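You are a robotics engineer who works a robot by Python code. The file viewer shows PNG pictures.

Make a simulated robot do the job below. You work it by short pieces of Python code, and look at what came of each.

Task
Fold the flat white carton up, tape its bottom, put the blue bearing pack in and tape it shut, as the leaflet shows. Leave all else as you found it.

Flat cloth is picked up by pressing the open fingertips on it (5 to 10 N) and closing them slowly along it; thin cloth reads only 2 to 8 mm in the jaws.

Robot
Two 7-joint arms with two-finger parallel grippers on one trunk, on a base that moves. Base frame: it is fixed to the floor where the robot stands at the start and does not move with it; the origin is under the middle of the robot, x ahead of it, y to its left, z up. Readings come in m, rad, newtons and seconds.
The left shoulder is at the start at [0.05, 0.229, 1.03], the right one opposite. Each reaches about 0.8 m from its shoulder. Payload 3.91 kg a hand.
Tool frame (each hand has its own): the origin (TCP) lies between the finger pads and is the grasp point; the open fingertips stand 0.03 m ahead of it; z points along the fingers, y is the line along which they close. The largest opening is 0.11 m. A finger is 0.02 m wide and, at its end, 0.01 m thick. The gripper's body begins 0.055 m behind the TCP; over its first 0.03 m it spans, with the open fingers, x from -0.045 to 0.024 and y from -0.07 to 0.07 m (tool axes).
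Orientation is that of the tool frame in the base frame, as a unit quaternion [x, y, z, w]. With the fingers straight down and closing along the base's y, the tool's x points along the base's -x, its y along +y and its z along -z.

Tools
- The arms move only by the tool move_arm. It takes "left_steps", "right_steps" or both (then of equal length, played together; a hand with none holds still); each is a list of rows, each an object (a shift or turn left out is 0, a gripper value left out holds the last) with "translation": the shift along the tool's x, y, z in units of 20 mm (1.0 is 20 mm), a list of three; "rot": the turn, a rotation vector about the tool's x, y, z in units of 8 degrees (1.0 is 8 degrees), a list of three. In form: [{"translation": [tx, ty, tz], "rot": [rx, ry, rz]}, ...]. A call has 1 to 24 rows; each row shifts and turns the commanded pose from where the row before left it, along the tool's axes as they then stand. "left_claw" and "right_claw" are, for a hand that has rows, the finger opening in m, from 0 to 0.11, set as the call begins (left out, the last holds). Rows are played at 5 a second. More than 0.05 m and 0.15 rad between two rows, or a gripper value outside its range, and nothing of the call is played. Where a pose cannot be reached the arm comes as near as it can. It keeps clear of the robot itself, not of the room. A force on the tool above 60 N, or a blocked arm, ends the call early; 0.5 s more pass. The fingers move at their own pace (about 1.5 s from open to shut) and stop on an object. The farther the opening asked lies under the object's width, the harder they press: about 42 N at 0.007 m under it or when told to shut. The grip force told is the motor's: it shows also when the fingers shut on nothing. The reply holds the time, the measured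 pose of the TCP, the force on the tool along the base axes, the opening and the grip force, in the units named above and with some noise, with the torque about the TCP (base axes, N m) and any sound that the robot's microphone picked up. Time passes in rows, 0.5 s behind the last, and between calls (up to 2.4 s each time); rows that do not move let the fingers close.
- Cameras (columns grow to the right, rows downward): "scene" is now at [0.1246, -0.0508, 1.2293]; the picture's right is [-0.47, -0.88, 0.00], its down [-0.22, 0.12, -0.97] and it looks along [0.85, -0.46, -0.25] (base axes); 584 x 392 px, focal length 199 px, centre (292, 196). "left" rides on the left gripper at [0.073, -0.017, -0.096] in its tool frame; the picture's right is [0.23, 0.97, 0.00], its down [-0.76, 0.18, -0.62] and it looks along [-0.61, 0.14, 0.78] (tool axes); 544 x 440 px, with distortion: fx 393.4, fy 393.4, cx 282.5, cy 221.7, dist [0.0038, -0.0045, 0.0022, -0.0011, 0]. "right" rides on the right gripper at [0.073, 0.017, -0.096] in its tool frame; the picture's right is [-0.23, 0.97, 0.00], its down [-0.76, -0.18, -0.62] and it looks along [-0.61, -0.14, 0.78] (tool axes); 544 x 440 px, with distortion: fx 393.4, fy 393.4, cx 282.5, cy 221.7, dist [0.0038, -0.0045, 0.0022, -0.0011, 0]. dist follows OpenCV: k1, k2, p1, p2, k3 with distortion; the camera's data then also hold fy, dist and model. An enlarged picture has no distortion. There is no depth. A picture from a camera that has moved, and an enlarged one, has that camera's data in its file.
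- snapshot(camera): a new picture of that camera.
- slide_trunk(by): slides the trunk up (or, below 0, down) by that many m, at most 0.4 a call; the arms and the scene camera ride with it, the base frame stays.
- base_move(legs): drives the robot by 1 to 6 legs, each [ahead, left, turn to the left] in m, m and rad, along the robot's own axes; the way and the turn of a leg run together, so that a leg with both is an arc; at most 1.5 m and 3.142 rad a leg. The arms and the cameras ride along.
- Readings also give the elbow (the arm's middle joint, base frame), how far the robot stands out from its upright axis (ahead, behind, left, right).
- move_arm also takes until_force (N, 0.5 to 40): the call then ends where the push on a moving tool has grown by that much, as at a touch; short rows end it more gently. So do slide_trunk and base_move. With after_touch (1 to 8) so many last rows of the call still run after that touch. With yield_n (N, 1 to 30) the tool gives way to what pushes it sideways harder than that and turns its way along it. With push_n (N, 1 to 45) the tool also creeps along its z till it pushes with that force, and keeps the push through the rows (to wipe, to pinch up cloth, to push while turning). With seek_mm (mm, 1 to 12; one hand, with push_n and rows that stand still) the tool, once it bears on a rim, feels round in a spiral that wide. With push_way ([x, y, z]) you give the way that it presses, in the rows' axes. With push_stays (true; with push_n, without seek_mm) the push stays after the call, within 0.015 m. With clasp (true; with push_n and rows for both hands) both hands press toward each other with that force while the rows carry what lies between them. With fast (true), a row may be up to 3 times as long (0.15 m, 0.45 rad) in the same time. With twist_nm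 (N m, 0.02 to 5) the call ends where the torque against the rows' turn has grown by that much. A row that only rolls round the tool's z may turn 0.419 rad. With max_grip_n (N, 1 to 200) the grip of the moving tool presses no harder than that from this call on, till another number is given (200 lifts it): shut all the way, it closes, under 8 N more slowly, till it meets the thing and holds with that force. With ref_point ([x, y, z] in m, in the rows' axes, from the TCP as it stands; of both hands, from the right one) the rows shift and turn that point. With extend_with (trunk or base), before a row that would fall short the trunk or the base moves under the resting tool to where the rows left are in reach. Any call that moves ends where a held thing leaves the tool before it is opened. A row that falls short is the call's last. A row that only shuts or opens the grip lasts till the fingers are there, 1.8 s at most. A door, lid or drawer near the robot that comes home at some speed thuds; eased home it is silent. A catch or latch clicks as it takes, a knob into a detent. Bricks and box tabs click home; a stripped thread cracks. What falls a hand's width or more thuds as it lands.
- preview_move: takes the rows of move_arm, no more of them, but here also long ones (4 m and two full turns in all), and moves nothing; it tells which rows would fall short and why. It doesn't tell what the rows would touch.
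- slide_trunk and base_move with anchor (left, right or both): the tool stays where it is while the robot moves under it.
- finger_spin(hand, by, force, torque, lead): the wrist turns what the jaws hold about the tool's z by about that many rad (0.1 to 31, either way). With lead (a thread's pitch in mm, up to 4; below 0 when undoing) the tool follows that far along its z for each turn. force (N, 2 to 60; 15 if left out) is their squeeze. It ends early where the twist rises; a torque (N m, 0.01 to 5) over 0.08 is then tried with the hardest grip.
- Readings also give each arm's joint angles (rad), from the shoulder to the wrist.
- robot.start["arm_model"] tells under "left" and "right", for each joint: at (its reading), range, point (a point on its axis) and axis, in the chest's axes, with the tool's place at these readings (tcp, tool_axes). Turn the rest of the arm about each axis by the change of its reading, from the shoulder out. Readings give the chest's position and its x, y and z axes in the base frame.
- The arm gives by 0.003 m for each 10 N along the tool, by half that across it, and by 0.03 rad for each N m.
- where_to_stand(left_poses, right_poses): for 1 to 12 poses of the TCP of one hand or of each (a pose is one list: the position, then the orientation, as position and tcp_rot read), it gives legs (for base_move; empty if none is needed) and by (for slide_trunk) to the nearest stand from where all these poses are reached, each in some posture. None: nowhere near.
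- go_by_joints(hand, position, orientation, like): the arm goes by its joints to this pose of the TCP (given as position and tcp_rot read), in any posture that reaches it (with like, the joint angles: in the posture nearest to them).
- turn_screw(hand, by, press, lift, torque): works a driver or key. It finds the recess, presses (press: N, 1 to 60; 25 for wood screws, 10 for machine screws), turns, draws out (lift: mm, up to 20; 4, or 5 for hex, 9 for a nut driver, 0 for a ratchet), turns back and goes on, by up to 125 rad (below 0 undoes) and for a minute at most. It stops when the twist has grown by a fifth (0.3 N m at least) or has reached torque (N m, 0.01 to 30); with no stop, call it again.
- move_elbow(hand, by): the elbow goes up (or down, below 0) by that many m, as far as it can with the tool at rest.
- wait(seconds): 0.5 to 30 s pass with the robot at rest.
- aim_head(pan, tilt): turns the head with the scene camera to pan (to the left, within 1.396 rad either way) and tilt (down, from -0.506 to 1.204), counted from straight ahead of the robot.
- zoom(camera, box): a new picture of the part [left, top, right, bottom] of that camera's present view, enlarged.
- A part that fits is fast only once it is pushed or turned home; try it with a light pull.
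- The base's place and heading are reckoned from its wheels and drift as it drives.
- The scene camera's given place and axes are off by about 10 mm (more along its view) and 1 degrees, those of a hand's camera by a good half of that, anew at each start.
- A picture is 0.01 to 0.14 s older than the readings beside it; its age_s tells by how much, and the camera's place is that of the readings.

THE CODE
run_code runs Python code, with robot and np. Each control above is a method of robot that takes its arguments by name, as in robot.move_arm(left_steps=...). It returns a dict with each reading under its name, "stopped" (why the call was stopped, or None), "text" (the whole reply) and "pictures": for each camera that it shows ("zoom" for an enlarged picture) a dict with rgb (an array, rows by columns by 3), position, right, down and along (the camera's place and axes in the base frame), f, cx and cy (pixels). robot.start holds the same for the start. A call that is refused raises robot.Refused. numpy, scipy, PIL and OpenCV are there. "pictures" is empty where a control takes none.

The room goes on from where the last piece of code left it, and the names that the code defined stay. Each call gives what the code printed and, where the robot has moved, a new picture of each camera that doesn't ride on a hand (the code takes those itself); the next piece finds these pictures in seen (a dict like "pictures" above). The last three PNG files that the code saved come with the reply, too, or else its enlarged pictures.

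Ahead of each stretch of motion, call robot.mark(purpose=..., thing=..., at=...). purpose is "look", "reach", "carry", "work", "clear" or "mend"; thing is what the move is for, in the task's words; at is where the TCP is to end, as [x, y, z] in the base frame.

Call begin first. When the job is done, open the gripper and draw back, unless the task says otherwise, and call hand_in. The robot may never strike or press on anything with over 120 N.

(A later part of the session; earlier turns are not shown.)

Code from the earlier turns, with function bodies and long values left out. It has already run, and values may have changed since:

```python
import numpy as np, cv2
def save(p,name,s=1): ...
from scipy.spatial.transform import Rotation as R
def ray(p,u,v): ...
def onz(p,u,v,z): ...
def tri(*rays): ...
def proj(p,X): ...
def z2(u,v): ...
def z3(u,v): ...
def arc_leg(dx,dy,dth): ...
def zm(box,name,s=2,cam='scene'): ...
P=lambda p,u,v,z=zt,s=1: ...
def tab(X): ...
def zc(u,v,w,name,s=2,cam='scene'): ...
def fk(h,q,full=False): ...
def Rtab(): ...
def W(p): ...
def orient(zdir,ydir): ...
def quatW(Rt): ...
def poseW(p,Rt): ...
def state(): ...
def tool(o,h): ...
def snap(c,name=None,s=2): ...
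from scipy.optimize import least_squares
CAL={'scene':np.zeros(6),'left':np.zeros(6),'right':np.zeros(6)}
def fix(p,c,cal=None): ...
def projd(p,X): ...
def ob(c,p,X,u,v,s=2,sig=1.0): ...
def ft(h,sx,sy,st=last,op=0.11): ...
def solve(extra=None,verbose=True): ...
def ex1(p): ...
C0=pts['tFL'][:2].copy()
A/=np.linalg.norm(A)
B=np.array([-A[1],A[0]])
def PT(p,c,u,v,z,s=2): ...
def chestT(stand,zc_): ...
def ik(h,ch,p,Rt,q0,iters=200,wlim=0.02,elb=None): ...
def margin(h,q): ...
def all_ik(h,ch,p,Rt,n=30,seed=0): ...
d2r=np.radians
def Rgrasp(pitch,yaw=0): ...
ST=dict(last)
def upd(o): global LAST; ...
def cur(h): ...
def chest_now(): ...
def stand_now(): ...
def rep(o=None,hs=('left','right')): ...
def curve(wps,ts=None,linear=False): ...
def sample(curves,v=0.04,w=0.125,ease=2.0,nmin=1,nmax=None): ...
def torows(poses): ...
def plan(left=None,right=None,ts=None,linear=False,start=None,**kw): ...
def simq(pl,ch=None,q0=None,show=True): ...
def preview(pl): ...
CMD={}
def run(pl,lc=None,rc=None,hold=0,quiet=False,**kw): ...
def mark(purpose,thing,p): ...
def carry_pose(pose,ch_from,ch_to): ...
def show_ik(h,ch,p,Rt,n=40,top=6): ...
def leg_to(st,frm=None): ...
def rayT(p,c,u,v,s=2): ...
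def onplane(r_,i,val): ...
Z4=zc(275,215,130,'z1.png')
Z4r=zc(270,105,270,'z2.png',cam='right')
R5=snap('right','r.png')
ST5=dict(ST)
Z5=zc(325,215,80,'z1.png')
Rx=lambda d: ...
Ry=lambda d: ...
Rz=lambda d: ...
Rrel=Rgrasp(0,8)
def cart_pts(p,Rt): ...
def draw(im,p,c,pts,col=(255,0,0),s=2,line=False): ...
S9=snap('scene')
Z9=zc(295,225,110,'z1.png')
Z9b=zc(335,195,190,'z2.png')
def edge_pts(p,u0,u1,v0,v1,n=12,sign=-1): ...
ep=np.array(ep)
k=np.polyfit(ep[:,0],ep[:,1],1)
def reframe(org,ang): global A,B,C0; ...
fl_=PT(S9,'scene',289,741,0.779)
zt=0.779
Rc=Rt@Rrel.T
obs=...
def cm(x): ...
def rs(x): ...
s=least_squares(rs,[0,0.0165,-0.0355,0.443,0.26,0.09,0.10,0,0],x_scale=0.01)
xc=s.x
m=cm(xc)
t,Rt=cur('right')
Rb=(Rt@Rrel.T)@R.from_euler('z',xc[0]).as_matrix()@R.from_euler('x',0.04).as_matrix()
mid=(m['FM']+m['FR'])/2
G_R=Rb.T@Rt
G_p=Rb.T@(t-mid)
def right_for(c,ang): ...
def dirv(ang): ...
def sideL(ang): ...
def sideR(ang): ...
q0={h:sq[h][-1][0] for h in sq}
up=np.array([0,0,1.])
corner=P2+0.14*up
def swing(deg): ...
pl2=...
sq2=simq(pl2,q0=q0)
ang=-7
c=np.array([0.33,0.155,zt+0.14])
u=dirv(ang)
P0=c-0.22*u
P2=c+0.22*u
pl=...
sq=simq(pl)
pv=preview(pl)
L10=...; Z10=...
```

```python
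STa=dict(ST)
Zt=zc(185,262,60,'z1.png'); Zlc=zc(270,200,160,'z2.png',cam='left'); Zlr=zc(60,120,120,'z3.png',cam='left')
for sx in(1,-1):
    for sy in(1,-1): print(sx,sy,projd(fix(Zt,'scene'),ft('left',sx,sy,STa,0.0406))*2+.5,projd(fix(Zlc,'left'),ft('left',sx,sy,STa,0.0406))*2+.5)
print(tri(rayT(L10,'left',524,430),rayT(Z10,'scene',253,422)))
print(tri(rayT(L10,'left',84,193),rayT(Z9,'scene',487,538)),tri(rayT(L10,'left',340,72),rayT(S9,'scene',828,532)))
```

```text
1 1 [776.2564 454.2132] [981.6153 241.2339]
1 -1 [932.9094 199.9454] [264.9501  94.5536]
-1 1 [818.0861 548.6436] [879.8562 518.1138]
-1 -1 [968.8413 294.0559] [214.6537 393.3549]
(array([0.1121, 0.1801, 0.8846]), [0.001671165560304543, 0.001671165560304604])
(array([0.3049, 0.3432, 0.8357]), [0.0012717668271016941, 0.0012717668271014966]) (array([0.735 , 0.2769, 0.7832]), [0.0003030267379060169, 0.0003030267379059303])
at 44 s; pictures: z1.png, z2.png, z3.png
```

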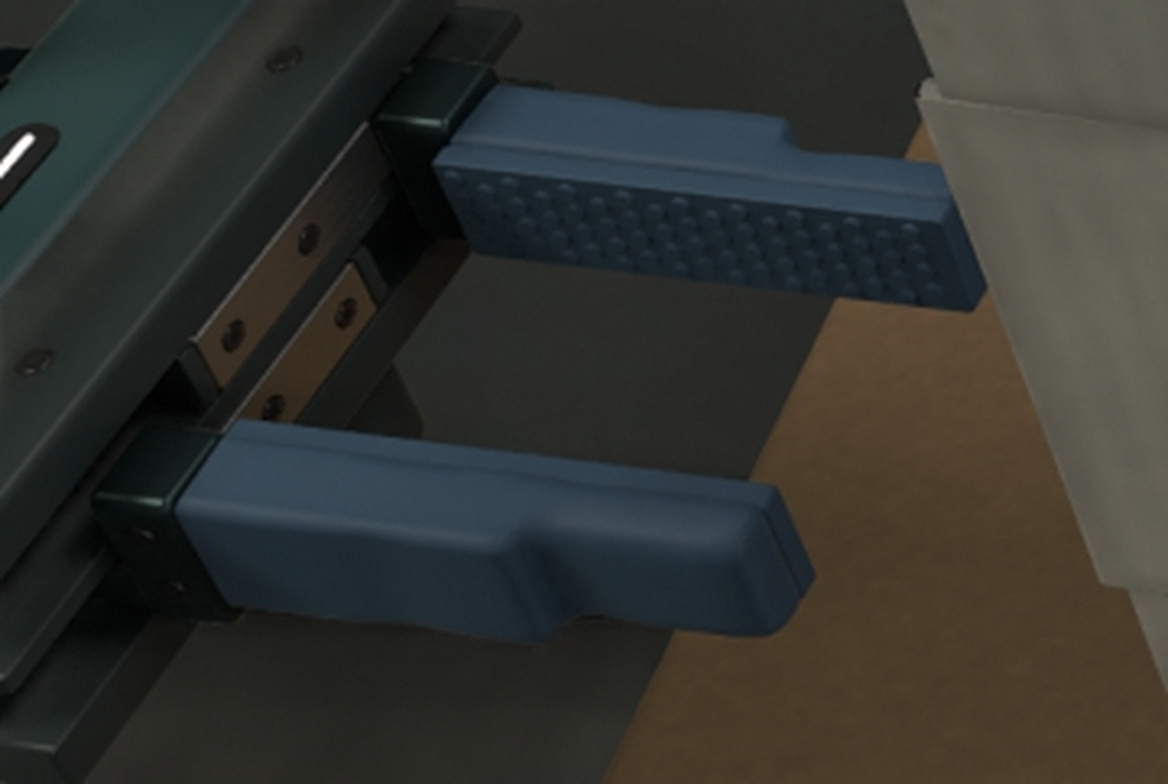

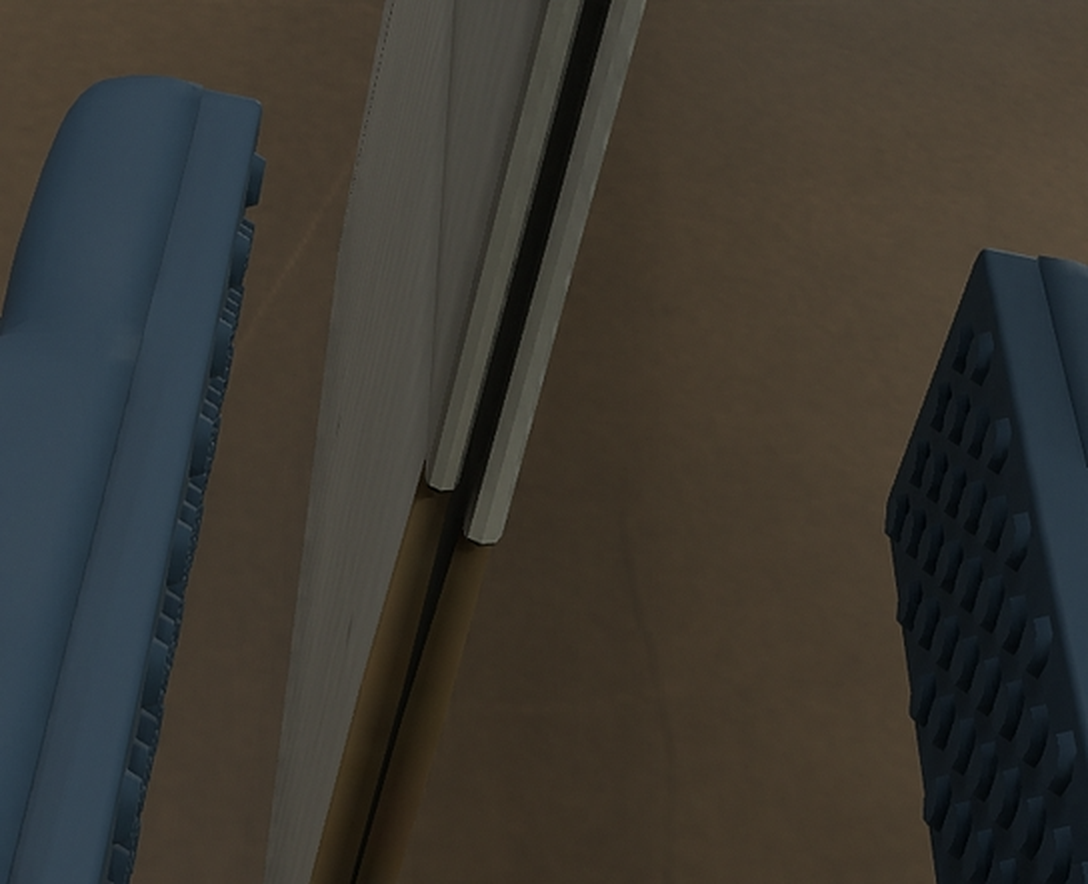

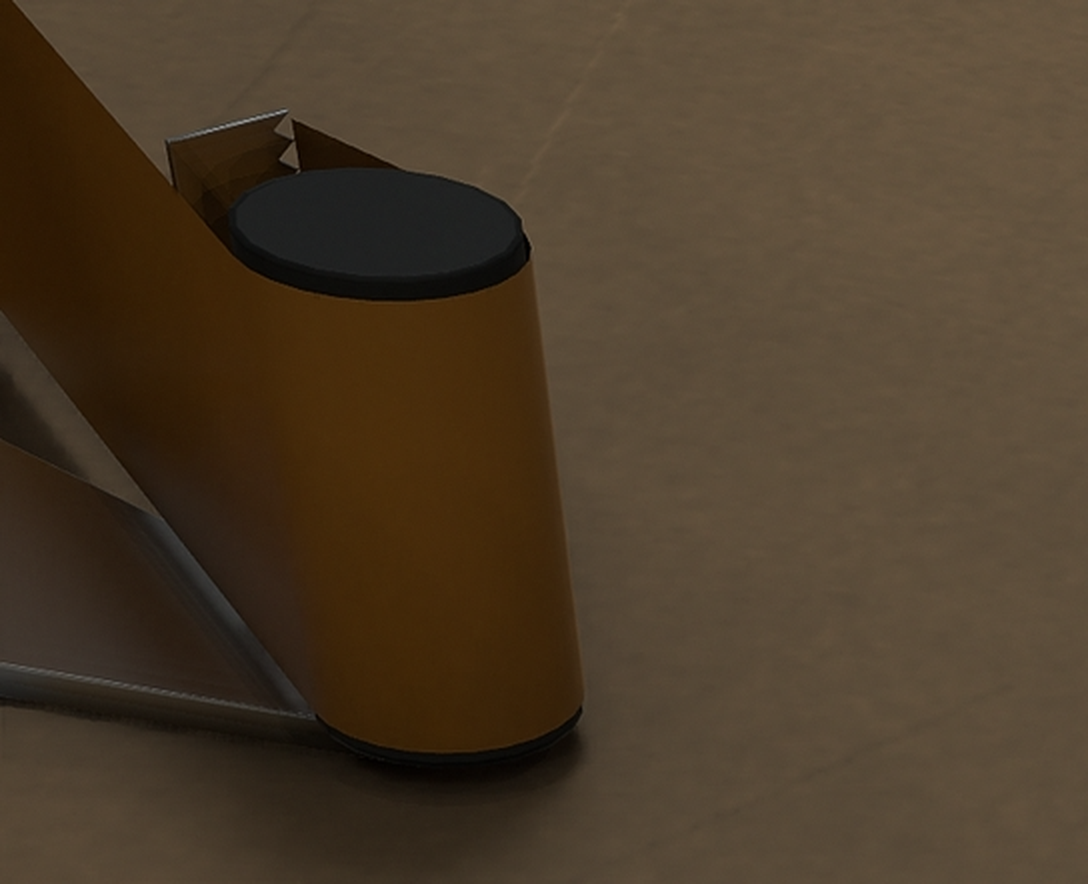

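```python
for (sx,sy),uv in {(1,1):(774,486),(-1,1):(815,576),(1,-1):(937,222),(-1,-1):(971,310)}.items(): ob('scene',Zt,ft('left',sx,sy,STa,0.0406),*uv,sig=4)
for (sx,sy),uv in {(1,1):(984,249),(-1,1):(886,520),(1,-1):(263,99)}.items(): ob('left',Zlc,ft('left',sx,sy,STa,0.0406),*uv,sig=6)
ob('scene',Zt,'fold1',1102,582,sig=6);ob('left',Zlc,'fold1',486,538,sig=6)
ob('scene',Z9,'roller',487,538,sig=2);ob('left',Zlr,'roller',377,222,sig=3)
ob('scene',S9,'lbase',828,532,sig=1);ob('left',L10,'lbase',340,72,sig=1)
ob('scene',Z5,ft('right',1,1,ST5,0.0506),629,372,sig=4)
for n,l_ in dict(cc=[(R5,'right',538,389),(Z4r,'right',429,738),(Z5,'scene',648,429)],cs=[(R5,'right',523,144),(Z4r,'right',441,414),(Z5,'scene',474,411)],cf=[(R5,'right',665,132),(Z4r,'right',985,153),(Z4,'scene',816,140)]).items():
    for p_,c_,u_,v_ in l_: ob(c_,p_,n,u_,v_,sig=2)
cal,pts,s=solve(ex1); CAL.update(cal)
for n in ('tFR','fold1','roller','lbase','cc','cf'): print(n,tab(pts[n]))
print(np.abs(s.fun).max())
t,Rt=cur('left'); print('fold in left tool',Rt.T@(tab(pts['fold1'])-t))
```

```text
cost 20.27821538749038 153 {'scene': array([ 0.0086, -0.0001, -0.0007,  0.0097,  0.0062, -0.0018]), 'left': array([ 0.0008, -0.0058, -0.0095, -0.0019,  0.0034,  0.0035]), 'right': array([ 0.0026, -0.0088, -0.0036,  0.0009, -0.002 ,  0.0063])}
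tFR [1.3894 0.0007 0.7792]
fold1 [0.1124 0.1816 0.8855]
roller [0.3047 0.3449 0.8362]
lbase [0.7359 0.2784 0.7802]
cc [1.4367 0.435  0.7952]
cf [1.4393 0.7144 0.794 ]
2.0914051765266266
fold in left tool [-0.0355  0.0002  0.0541]
at 44 s; pictures: none, as the robot has not moved
```

```python
tl,Rl=cur('left'); tr,Rr_=cur('right')
mark('carry','flat white carton',tr+[0,0,-0.013])
pl=plan(left=[(tl+Rl@[-0.001,-0.002,0.105],Rl)],right=[(tr+[0,0,-0.0135],Rr_)],v=0.016)
o=run(pl,lc=0.024,hold=2)
L11=snap('left','l.png'); Z11=zc(285,265,260,'z1.png')
```

```text
t 46.6 stopped: None
left [0.1615 0.1754 0.9201] z [ 0.993 -0.121 -0.005] y [-0.121 -0.993  0.   ] F [-0.4  0.8  0.1] M [-0.02 -0.01  0.02] open 0.0234 0.1
   q [0.883, 0.831, -1.391, 1.262, -0.202, 1.267, -2.046] elbow [-0.126 -0.047  1.058]
right [0.5315 0.1324 1.0308] z [-0.157 -0.019 -0.987] y [ 0.121  0.992 -0.039] F [ 0.8 -0.8  4.5] M [-0.13 -0.38 -0.01] open 0.007 41.1
   q [-0.742, 2.354, 0.604, 2.04, -1.026, 0.983, -0.634] elbow [ 0.757 -0.044  1.354]
   | left_mean force: [-0.01, 0.06, 0.27]
   | right_mean force: [-0.22, -0.06, 4.84]
   | left joints allow a turn about the tool's z of: [1.047, -5.585]
   | right joints allow a turn about the tool's z of: [3.84, -2.443]
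   | stops so far: 1
   left off target [-1.9 -2.4  0.2] mm [-0.   0.2 -0.1] deg
   right off target [0.7 1.1 1.8] mm [ 0.1 -0.2 -0.1] deg
at 47 s; pictures: scene, l.png, z1.png
```

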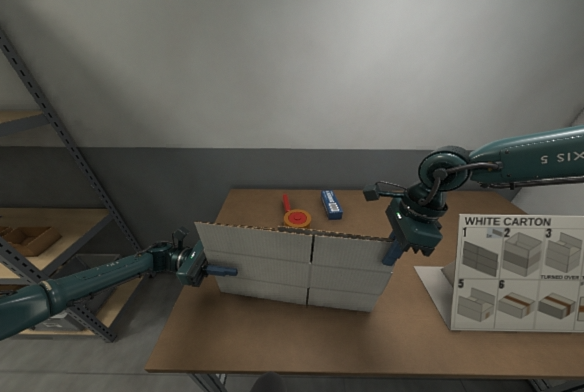

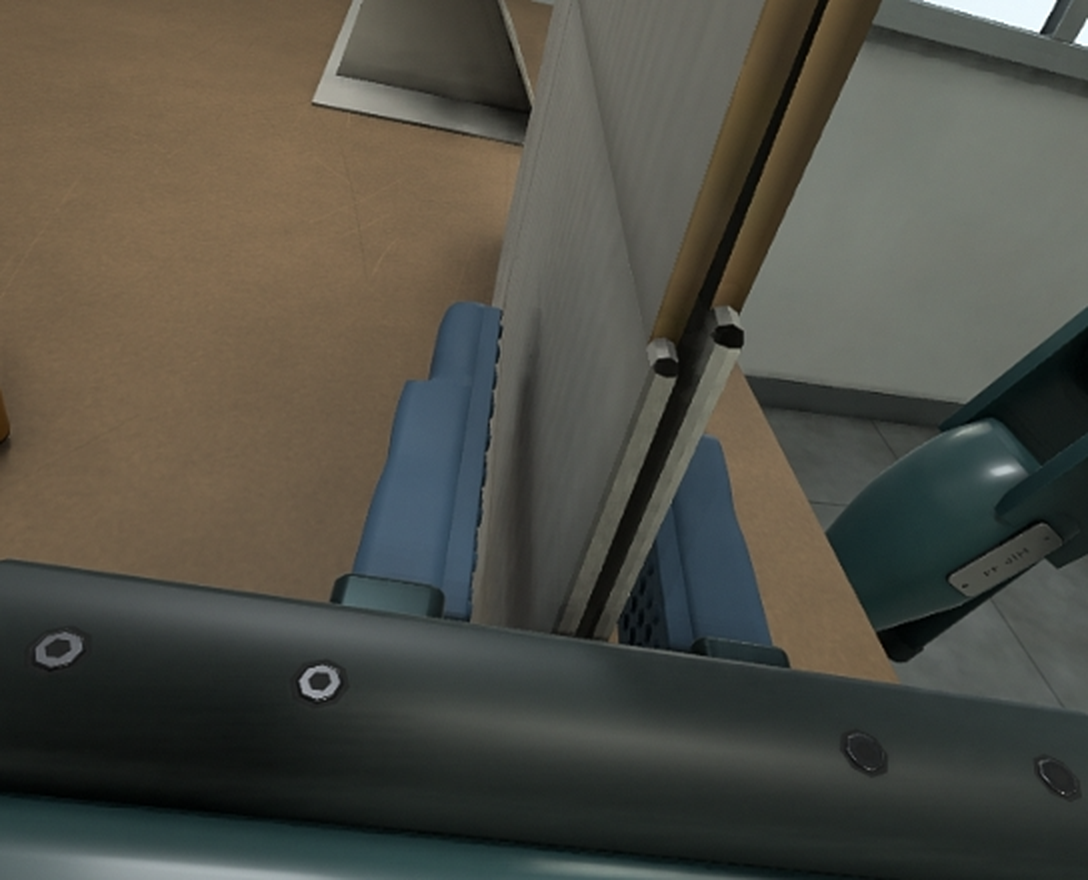

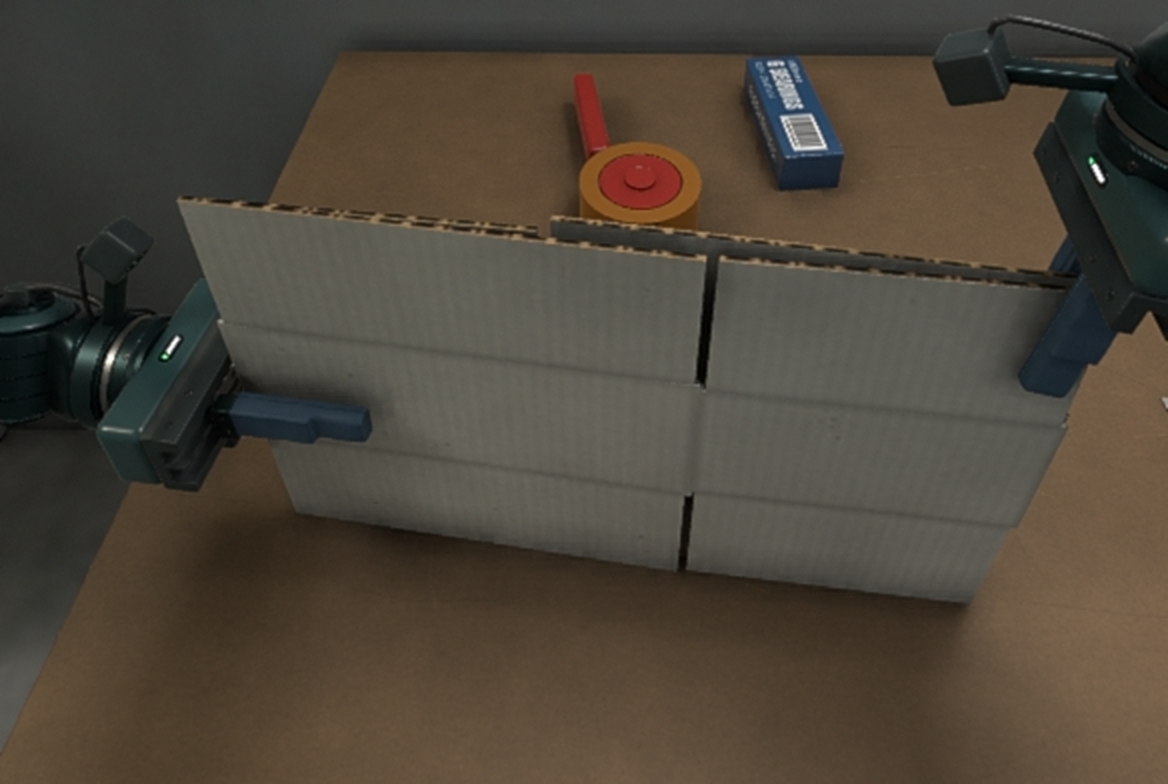

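```python
tl,Rl=cur('left'); tr,Rr_=cur('right')
P0=tl-0.051*u; P0[2]=zt+0.14; P2=P0+0.44*u; print(P0,P2, tr+0.0175*u)
ret=(tr+0.062*u+[0,-0.004,0.004],swing(18) if False else Rz(ang)@Ry(20)@Rz(-ang)@orient(-up,dirv(ang+90)))
pre=(P2+0.047*u+[0,-0.012,0.0],sideR(ang-20))
pl=plan(right=[ret],v=0.025,w=0.09); sq=simq(pl); q0=sq['right'][-1][0]; ch=chest_now()
hand_pts=np.array([[x,y,z] for x in(-0.045,0.024) for y in(-0.07,0.07) for z in(-0.055,-0.11)]+[[x,y,0.03] for x in(-0.01,0.01) for y in(-0.045,0.045)]+[[0.09,0.017,-0.08],[0.06,0.017,-0.07]])
for seed in([0.0,0.9,-0.3,1.6,-0.7,1.3,-1.6],[-0.3,1.1,0.0,1.7,-0.7,1.0,-1.6],[0.3,1.0,-0.8,1.7,-0.5,1.0,-1.9]):
    q,e,ps=ik('right',ch,*pre,seed,wlim=0); print('q',q.round(2),e,'elbow',ps[3],'wrist',ps[5])
    for s_ in np.linspace(0,1,7):
        t,Rq,pp,_=fk('right',q0+(q-q0)*s_,True); T_=ch[0]+ch[1]@t; Q=T_+hand_pts@(ch[1]@Rq).T; wr_=ch[0]+ch[1]@pp[5]
        print('    ',T_.round(3),'gap to fold',((Q-P2)@u).min().round(3),'wrist',wr_.round(2),'leaflet',round(float((wr_[1]-0.088)*-0.863+(wr_[2]-0.78)*0.505),3))
```

```text
[0.1109 0.1816 0.919 ] [0.5476 0.1279 0.919 ] [0.5488 0.1303 1.0308]
right 5 rows; max err 0.0 min margin 0.22 q end [-0.56  2.02  0.42  2.07 -1.03  1.   -0.9 ] elbow [ 0.822 -0.121  1.307]
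q [-0.36  0.87  0.02  1.73 -0.57  0.99 -1.86] 1.2027340737437295e-07 elbow [ 0.7857 -0.2639  1.0033] wrist [0.7635 0.0239 0.9189]
     [0.593 0.121 1.035] gap to fold -0.011 wrist [0.66 0.11 1.21] leaflet 0.197
     [0.613 0.12  1.023] gap to fold 0.031 wrist [0.71 0.11 1.19] leaflet 0.189
     [0.626 0.118 1.007] gap to fold 0.047 wrist [0.75 0.09 1.15] leaflet 0.18
     [0.631 0.115 0.987] gap to fold 0.048 wrist [0.78 0.08 1.1 ] leaflet 0.17
     [0.628 0.112 0.964] gap to fold 0.042 wrist [0.79 0.06 1.04] leaflet 0.157
     [0.616 0.11  0.941] gap to fold 0.028 wrist [0.79 0.04 0.98] leaflet 0.142
     [0.594 0.11  0.919] gap to fold 0.005 wrist [0.76 0.02 0.92] leaflet 0.125
q [-0.36  0.84  0.05  1.73 -0.62  1.01 -1.83] 1.5882725268926317e-06 elbow [ 0.7792 -0.2663  0.9963] wrist [0.7635 0.0239 0.9189]
     [0.593 0.121 1.035] gap to fold -0.011 wrist [0.66 0.11 1.21] leaflet 0.197
     [0.613 0.121 1.024] gap to fold 0.031 wrist [0.71 0.11 1.19] leaflet 0.19
     [0.627 0.119 1.007] gap to fold 0.048 wrist [0.75 0.09 1.15] leaflet 0.181
     [0.633 0.116 0.987] gap to fold 0.05 wrist [0.78 0.08 1.1 ] leaflet 0.171
     [0.63  0.113 0.964] gap to fold 0.044 wrist [0.8  0.06 1.04] leaflet 0.158
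     [0.617 0.11  0.941] gap to fold 0.029 wrist [0.79 0.04 0.98] leaflet 0.143
     [0.594 0.11  0.919] gap to fold 0.005 wrist [0.76 0.02 0.92] leaflet 0.125
q [-0.21  1.23 -0.44  1.73  0.01  0.89 -2.31] 1.1154782194707981e-07 elbow [ 0.8364 -0.2172  1.0832] wrist [0.7635 0.0239 0.9189]
     [0.593 0.121 1.035] gap to fold -0.011 wrist [0.66 0.11 1.21] leaflet 0.197
     [0.607 0.111 1.02 ] gap to fold 0.027 wrist [0.71 0.11 1.18] leaflet 0.186
     [0.614 0.105 1.004] gap to fold 0.039 wrist [0.75 0.1  1.14] leaflet 0.175
     [0.616 0.102 0.988] gap to fold 0.037 wrist [0.77 0.08 1.09] leaflet 0.164
     [0.614 0.103 0.969] gap to fold 0.031 wrist [0.79 0.06 1.03] leaflet 0.152
     [0.607 0.106 0.946] gap to fold 0.021 wrist [0.78 0.04 0.98] leaflet 0.139
     [0.594 0.11  0.919] gap to fold 0.005 wrist [0.76 0.02 0.92] leaflet 0.125
at 47 s; pictures: none, as the robot has not moved
```

```python
mark('reach','flat white carton',P2-0.05*u)
pl=plan(right=[(tr+0.002*u,Rr_),ret],ts=[0,0.15,1],v=0.025,w=0.09)
pl['right']=[pl['right'][0]]*2+pl['right']
o=run(pl,rc=0.07)
q,e,ps=ik('right',chest_now(),*pre,[-0.3,1.0,-0.1,1.7,-0.5,1.0,-1.9],wlim=0)
def gbj(h,pose,q):
    o=upd(robot.go_by_joints(hand=h,position=[float(x) for x in W(pose[0])],orientation=quatW(pose[1]),like=[float(x) for x in q])); rep(o,(h,)); CMD[h]=None; return o
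o=gbj('right',pre,q)
R12=snap('right','r.png'); Z12=zc(300,265,280,'z1.png'); L12=snap('left','l.png')
```

```text
t 49.7 stopped: None
right [0.5931 0.1211 1.0324] z [-0.343  0.042 -0.938] y [0.119 0.993 0.001] F [ 0.3 -0.4  0.1] M [-0.05  0.02  0.  ] open 0.0696 0.0
   q [-0.609, 1.976, 0.489, 2.072, -1.068, 1.033, -0.871] elbow [ 0.828 -0.125  1.293]
   | right joints allow a turn about the tool's z of: [4.538, -2.094]
   | stops so far: 1
   right off target [ 0.1  0.2 -2.4] mm [0.1 0.2 0.2] deg
t 52.4 stopped: None
right [0.5938 0.1102 0.9182] z [-0.891  0.454 -0.   ] y [ 0.454  0.891 -0.002] F [0.5 0.2 0.2] M [-0.01 -0.01 -0.01] open 0.0696 0.2
   q [-0.365, 0.918, -0.017, 1.742, -0.508, 0.962, -1.904] elbow [ 0.797 -0.262  1.012]
   | stops so far: 1
at 52 s; pictures: scene, r.png, z1.png, l.png
```

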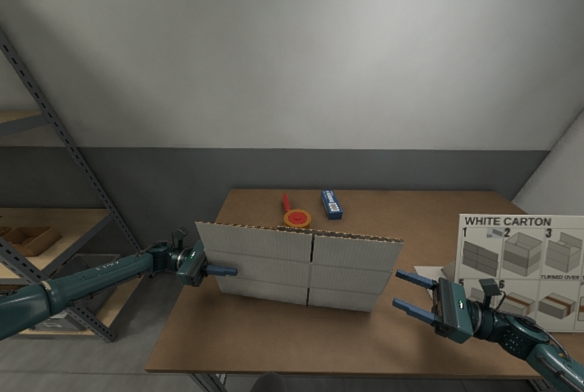

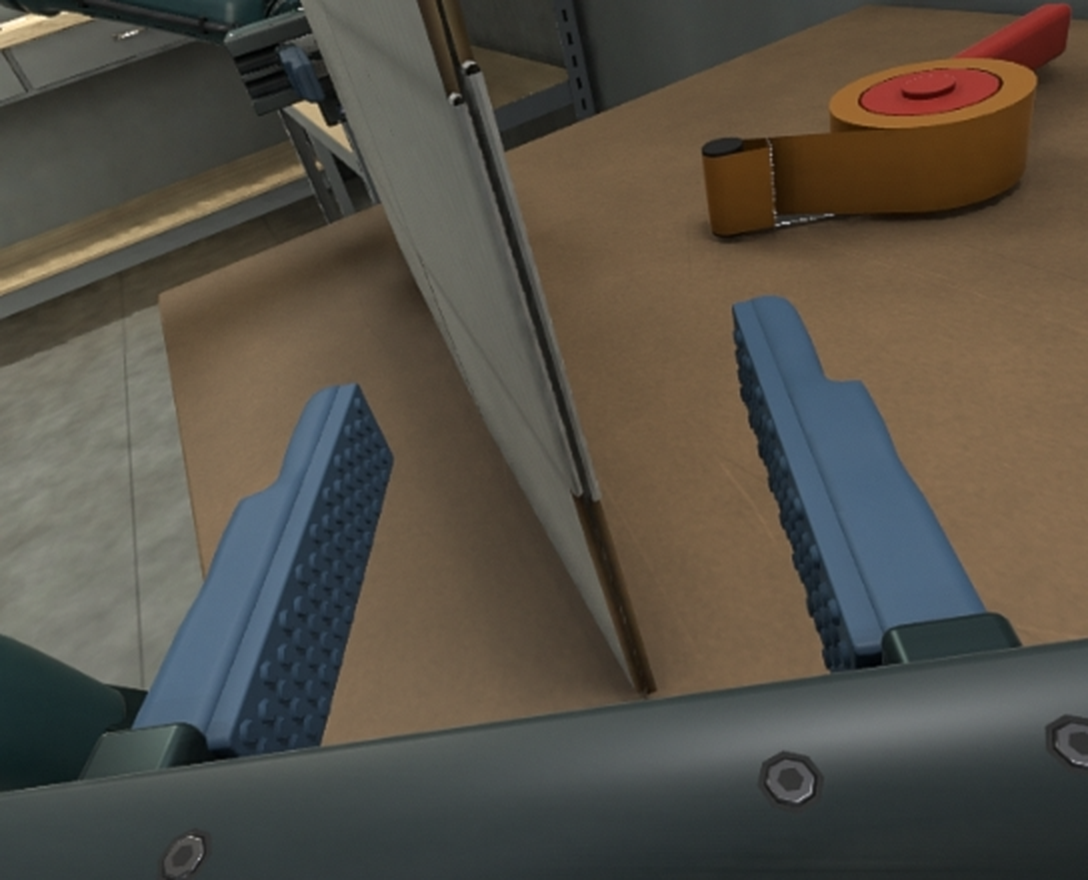

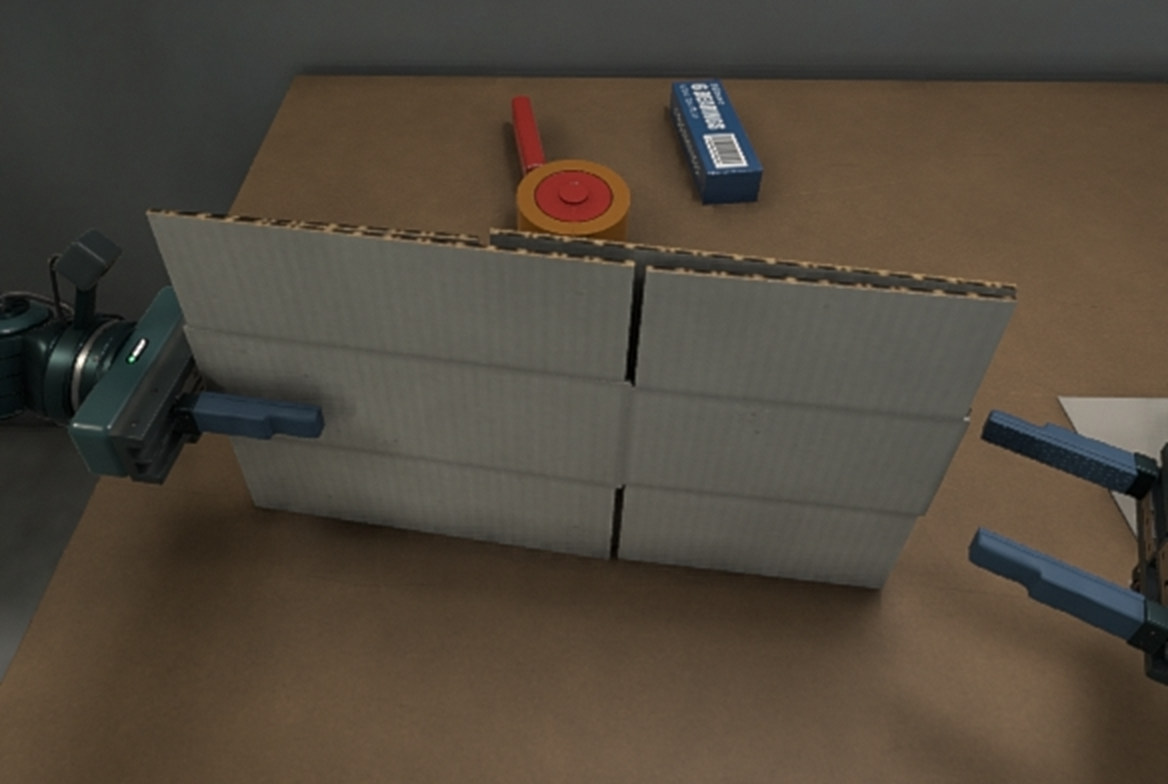

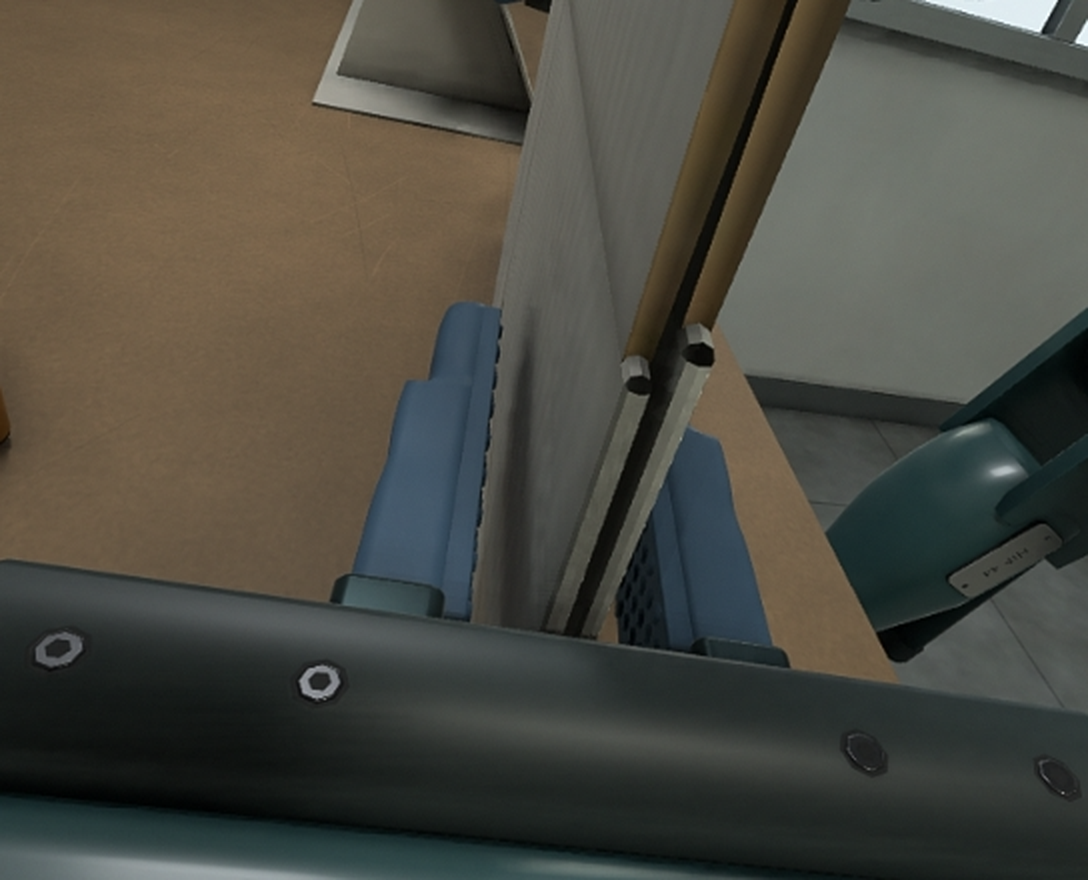

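```python
STb=dict(ST)
f1=tri(rayT(R12,'right',457,100),rayT(Z12,'scene',966,419)); f2=tri(rayT(R12,'right',577,495),rayT(Z12,'scene',921,514)); print(f1,f2)
print('far layer',onplane(rayT(R12,'right',472,69),2,f1[0][2]),onplane(rayT(R12,'right',595,498),2,f2[0][2]),'bottom',onplane(rayT(R12,'right',648,692),2,zt))
print('left fold',tri(rayT(L12,'left',700,352),rayT(Z12,'scene',184,326)),onplane(rayT(L12,'left',636,380),2,0.97))
Zg3=zc(295,210,66,'z1.png'); Zg4=zc(440,65,210,'z2.png',cam='right'); Zp=zc(332,205,66,'z3.png')
```

```text
(array([0.5466, 0.1278, 0.9689]), [0.0005931136335461438, 0.0005931136335458652]) (array([0.5471, 0.1274, 0.8756]), [0.0009115669596781807, 0.000911566959678235])
far layer [0.5301 0.1368 0.9689] [0.5516 0.1293 0.8756] bottom [0.5408 0.1315 0.779 ]
left fold (array([0.1134, 0.1824, 0.9732]), [0.00019870236844360812, 0.0001987023684438188]) [0.1136 0.1866 0.97  ]
at 52 s; pictures: z1.png, z2.png, z3.png
```

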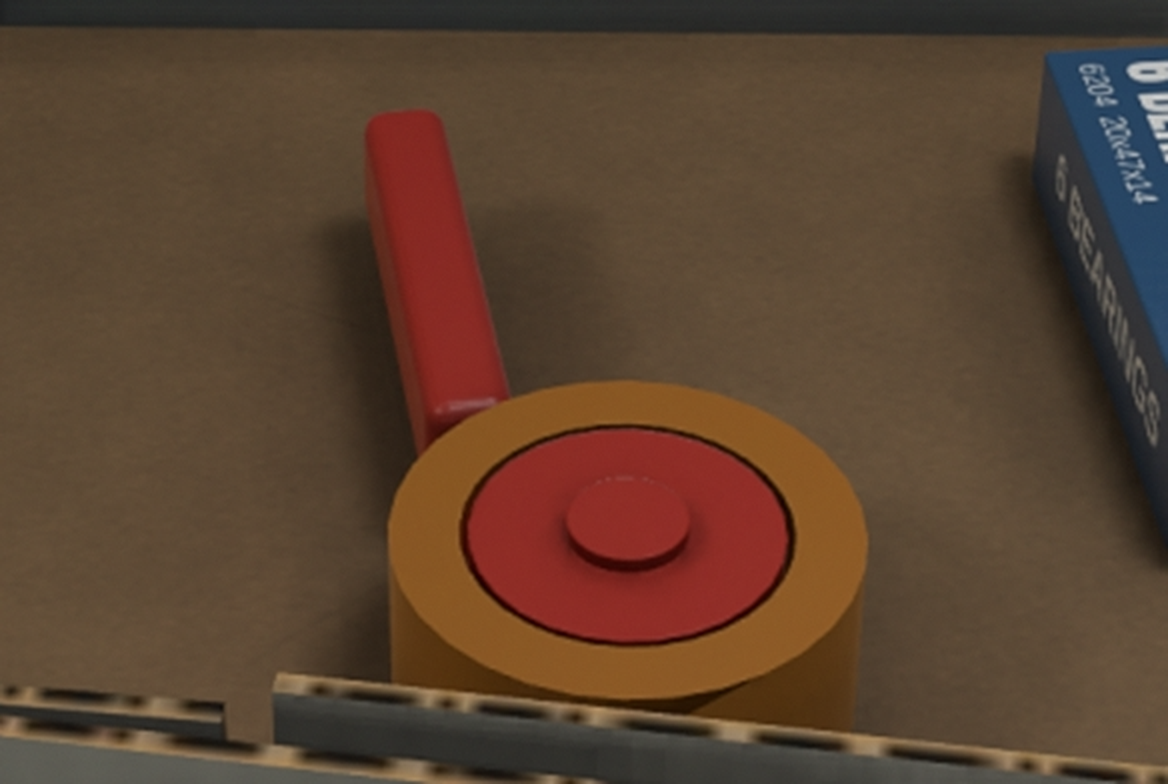

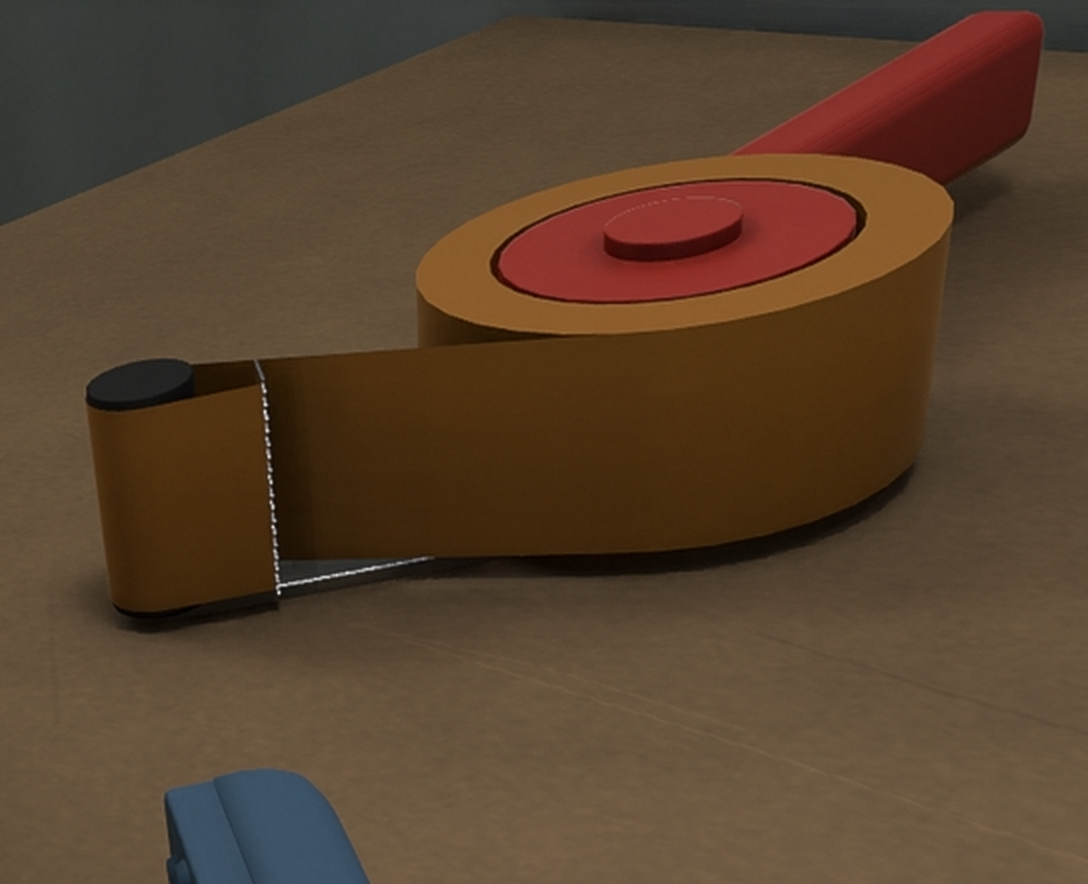

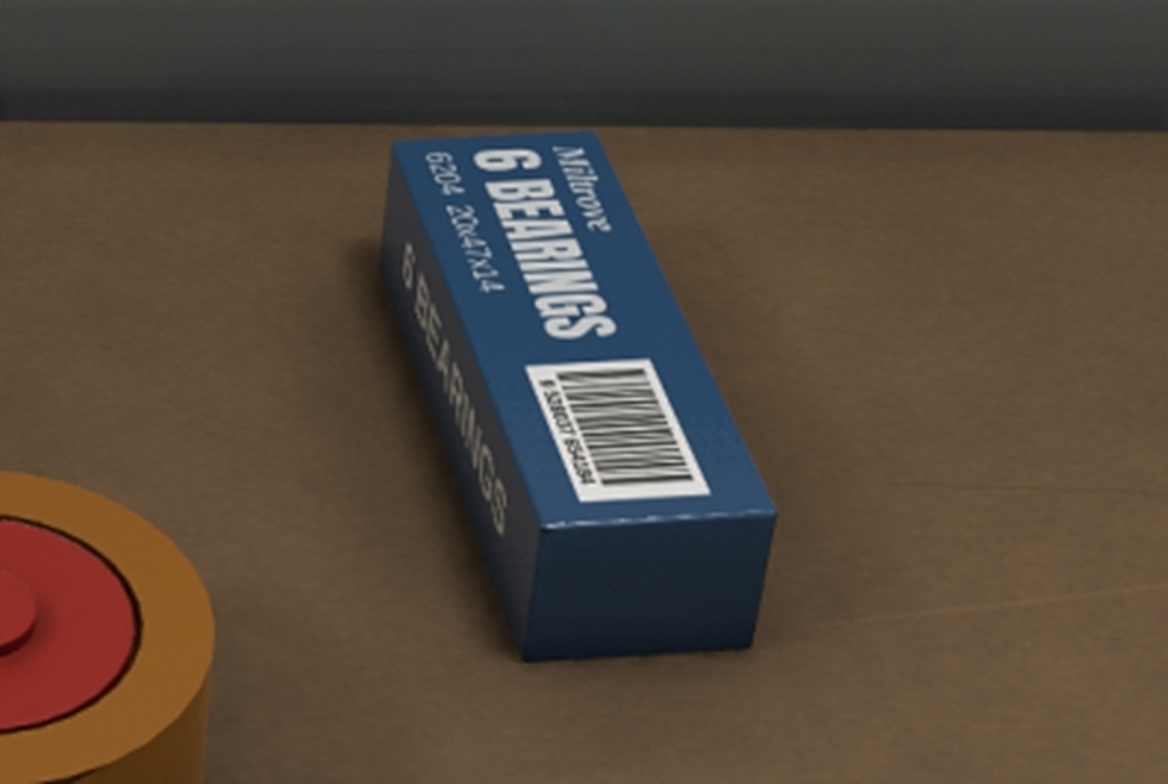

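```python
P2=np.array([0.550,0.130,0.921]); 
mark('reach','flat white carton',P2-0.053*u)
pl=plan(right=[(P2-0.0*u+[0,-0.002,0],sideR(ang-9)),(P2-0.053*u,sideR(ang))],v=0.02,w=0.07)
o=run(pl,rc=0.11)
if not o['stopped']:
    tl,Rl=cur('left'); tr,Rr_=cur('right')
    mark('work','flat white carton',tr-0.012*u)
    pl=plan(left=[(tl+0.013*u,Rl)],right=[(tr-0.012*u,Rr_)],v=0.003,ease=0.5)
    o=run(pl,lc=0.11,until_force=38,hold=2)
Z13=zc(295,265,280,'z1.png'); R13=snap('right','r.png')
```

```text
t 54.4 stopped: None
right [0.4989 0.1369 0.9225] z [-0.993  0.119  0.001] y [0.119 0.993 0.001] F [-0.2 -0.4 -0.1] M [-0.01  0.02  0.01] open 0.1094 0.1
   q [0.117, 0.827, -0.422, 1.623, -0.682, 1.121, -1.751] elbow [ 0.771 -0.169  0.982]
   | right joints allow a turn about the tool's z of: [5.411, -1.571]
   | stops so far: 1
   right off target [1.5 0.5 1.5] mm [0.1 0.  0.2] deg
t 56.2 stopped: None
left [0.1714 0.1742 0.9184] z [ 0.993 -0.119  0.001] y [-0.119 -0.993  0.001] F [-4.9  0.8 -0.5] M [-0.   -0.06  0.  ] open 0.1098 0.2
   q [0.878, 0.82, -1.386, 1.283, -0.204, 1.237, -2.042] elbow [-0.125 -0.048  1.056]
right [0.4883 0.1378 0.9227] z [-0.993  0.122 -0.001] y [0.122 0.993 0.004] F [ 5.9 -0.3 -1.2] M [-0.03 -0.13 -0.01] open 0.1094 0.1
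   q [0.129, 0.812, -0.436, 1.63, -0.7, 1.098, -1.74] elbow [ 0.766 -0.166  0.98 ]
   | left_mean force: [-2.3, 8.37, -0.08]
   | right_mean force: [2.48, -8.09, -1.2]
   | left joints allow a turn about the tool's z of: [1.222, -5.585]
   | right joints allow a turn about the tool's z of: [5.76, -1.571]
   | stops so far: 1
   left off target [-2.7  0.2 -1.7] mm [-0.1 -0.2  0. ] deg
   right off target [ 1.3 -0.6  0.2] mm [ 0.2 -0.1 -0.2] deg
at 56 s; pictures: scene, z1.png, r.png
```

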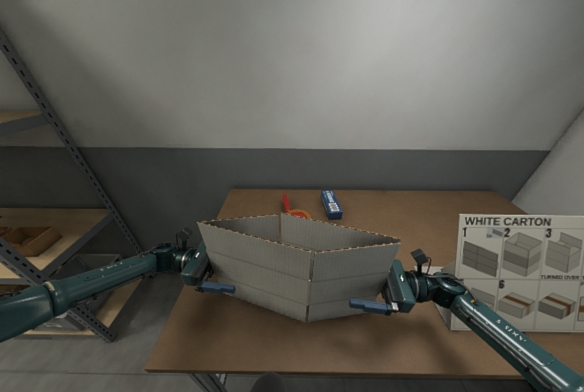

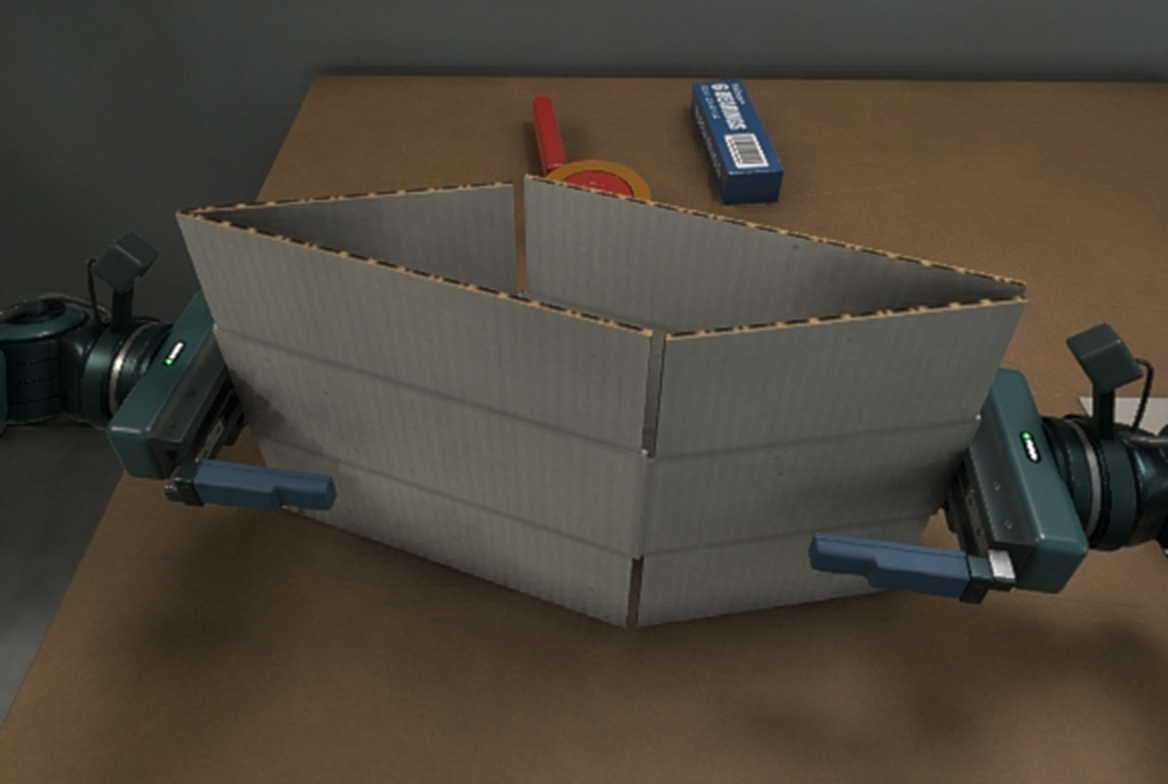

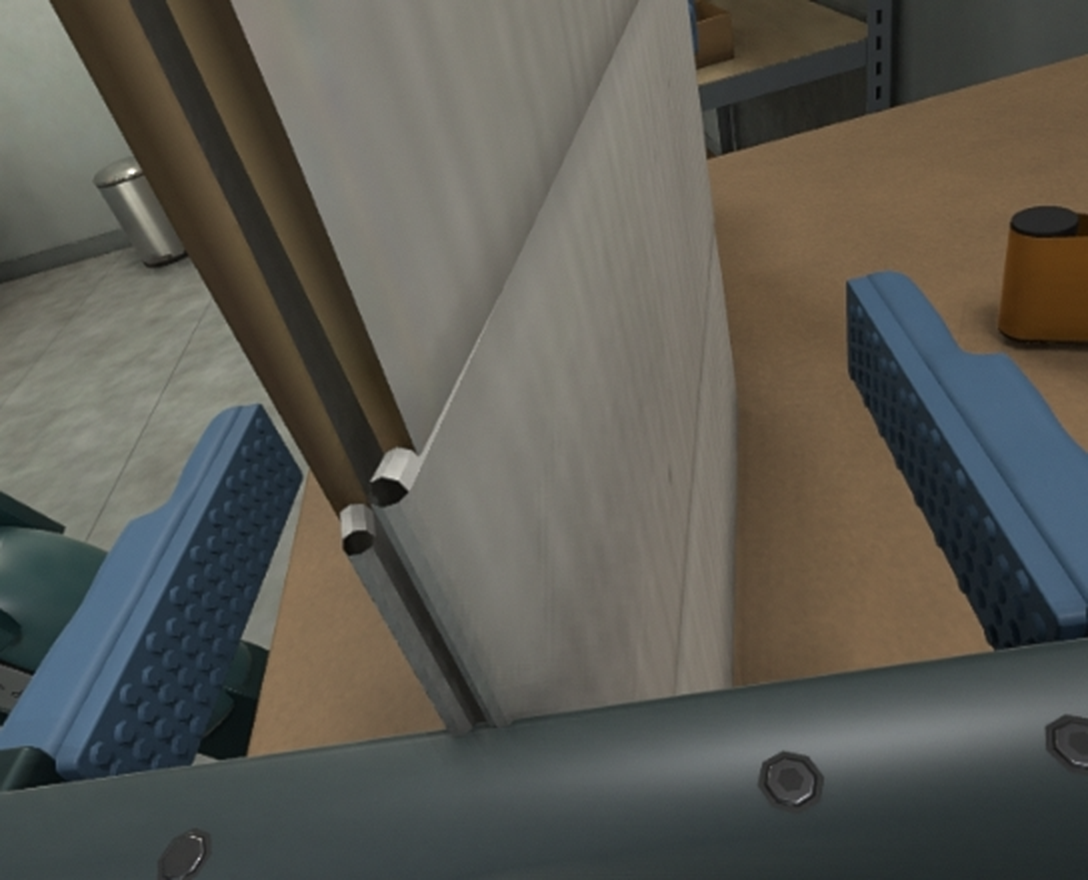

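```python
def diag(th): return np.sqrt(0.1+0.0936*np.cos(d2r(th)))+0.004
c=np.array([0.32,0.15,0.920]); dg=-14; hy=-10; d_=diag(55)
def pushers(c,dg,hy,d_,off):
    return (c-d_/2*dirv(dg)+off*dirv(hy),sideL(hy)),(c+d_/2*dirv(dg)-off*dirv(hy),sideR(hy))
l1,r1=pushers(c,dg,hy,d_,0.055); l2,r2=pushers(c,dg,hy,d_,0.030); l3,r3=pushers(c,dg,hy,d_,-0.046)
pl=plan(left=[l1],right=[r1],v=0.008,ease=1); pl_b=plan(left=[l2],right=[r2],start={'left':l1,'right':r1},v=0.02,ease=0.5)
pl={h:pl[h]+pl_b[h][1:] for h in pl}
pl3=plan(left=[l3],right=[r3],start={'left':l2,'right':r2},v=0.025,ease=1)
allp={h:pl[h]+pl3[h][1:] for h in pl}; sq=simq(allp); pv=preview(allp); print(sq['right'][-1][2][5])
if 'every row' in pv['text']:
    mark('work','flat white carton',r1[0])
    o=run(pl)
    if not o['stopped']: o=run(pl3,lc=0,rc=0,hold=2)
    Z14=zc(290,265,280,'z1.png'); R14=snap('right','r.png'); L14=snap('left','l.png')
```

```text
left 14 rows; max err 0.0 min margin 0.34 q end [ 0.84  0.73 -1.12  0.87 -0.4   1.66 -1.96] elbow [-0.106 -0.037  1.041]
right 14 rows; max err 0.0 min margin 0.73 q end [-0.17  0.91 -0.17  1.68 -0.62  1.2  -1.82] elbow [ 0.789 -0.225  1.002]
preview: every row is in reach
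[0.7445 0.061  0.9199]
t 58.5 stopped: None
left [0.1601 0.1935 0.9215] z [ 0.985 -0.173 -0.001] y [-0.173 -0.985 -0.001] F [ 1.   0.6 -0.2] M [0.01 0.03 0.02] open 0.1098 0.0
   q [0.923, 0.754, -1.384, 1.126, -0.234, 1.379, -2.018] elbow [-0.11  -0.031  1.053]
right [0.4805 0.1068 0.9199] z [-0.984  0.176 -0.004] y [0.176 0.984 0.002] F [ 0.3  0.8 -0.6] M [-0.01  0.02  0.  ] open 0.1094 0.1
   q [-0.026, 0.848, -0.382, 1.773, -0.695, 0.983, -1.77] elbow [ 0.777 -0.2    0.982]
   | left joints allow a turn about the tool's z of: [1.222, -5.411]
   | right joints allow a turn about the tool's z of: [5.76, -1.571]
   | stops so far: 1
   left off target [2.7 0.8 1.5] mm [0.1 0.  0.1] deg
   right off target [-2.1 -0.5 -0.1] mm [ 0.  -0.3 -0.1] deg
t 60.6 stopped: None
left [0.0853 0.2081 0.9215] z [ 0.985 -0.171 -0.001] y [-0.171 -0.985  0.001] F [-2.7 -0.2  1.7] M [-0.02 -0.06 -0.02] open 0.0 29.3
   q [0.942, 0.754, -1.354, 0.873, -0.243, 1.63, -2.032] elbow [-0.11  -0.027  1.057]
right [0.555  0.0953 0.919 ] z [-0.984  0.178  0.002] y [ 0.178  0.984 -0.002] F [ 1.  -0.8 -0.5] M [ 0.03 -0.04 -0.02] open 0.0002 32.0
   q [-0.154, 0.946, -0.225, 1.684, -0.565, 1.164, -1.857] elbow [ 0.798 -0.218  1.01 ]
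   | left_mean force: [-0.01, 1.37, 0.73]
   | right_mean force: [0.28, -0.71, 0.2]
   | left joints allow a turn about the tool's z of: [1.047, -5.411]
   | right joints allow a turn about the tool's z of: [5.411, -1.571]
   | stops so far: 1
   left off target [2.8 2.2 1.5] mm [-0.   0.1  0.2] deg
   right off target [-2.5  1.1 -1. ] mm [-0.1  0.1 -0.2] deg
at 61 s; pictures: scene, z1.png, r.png, l.png
```

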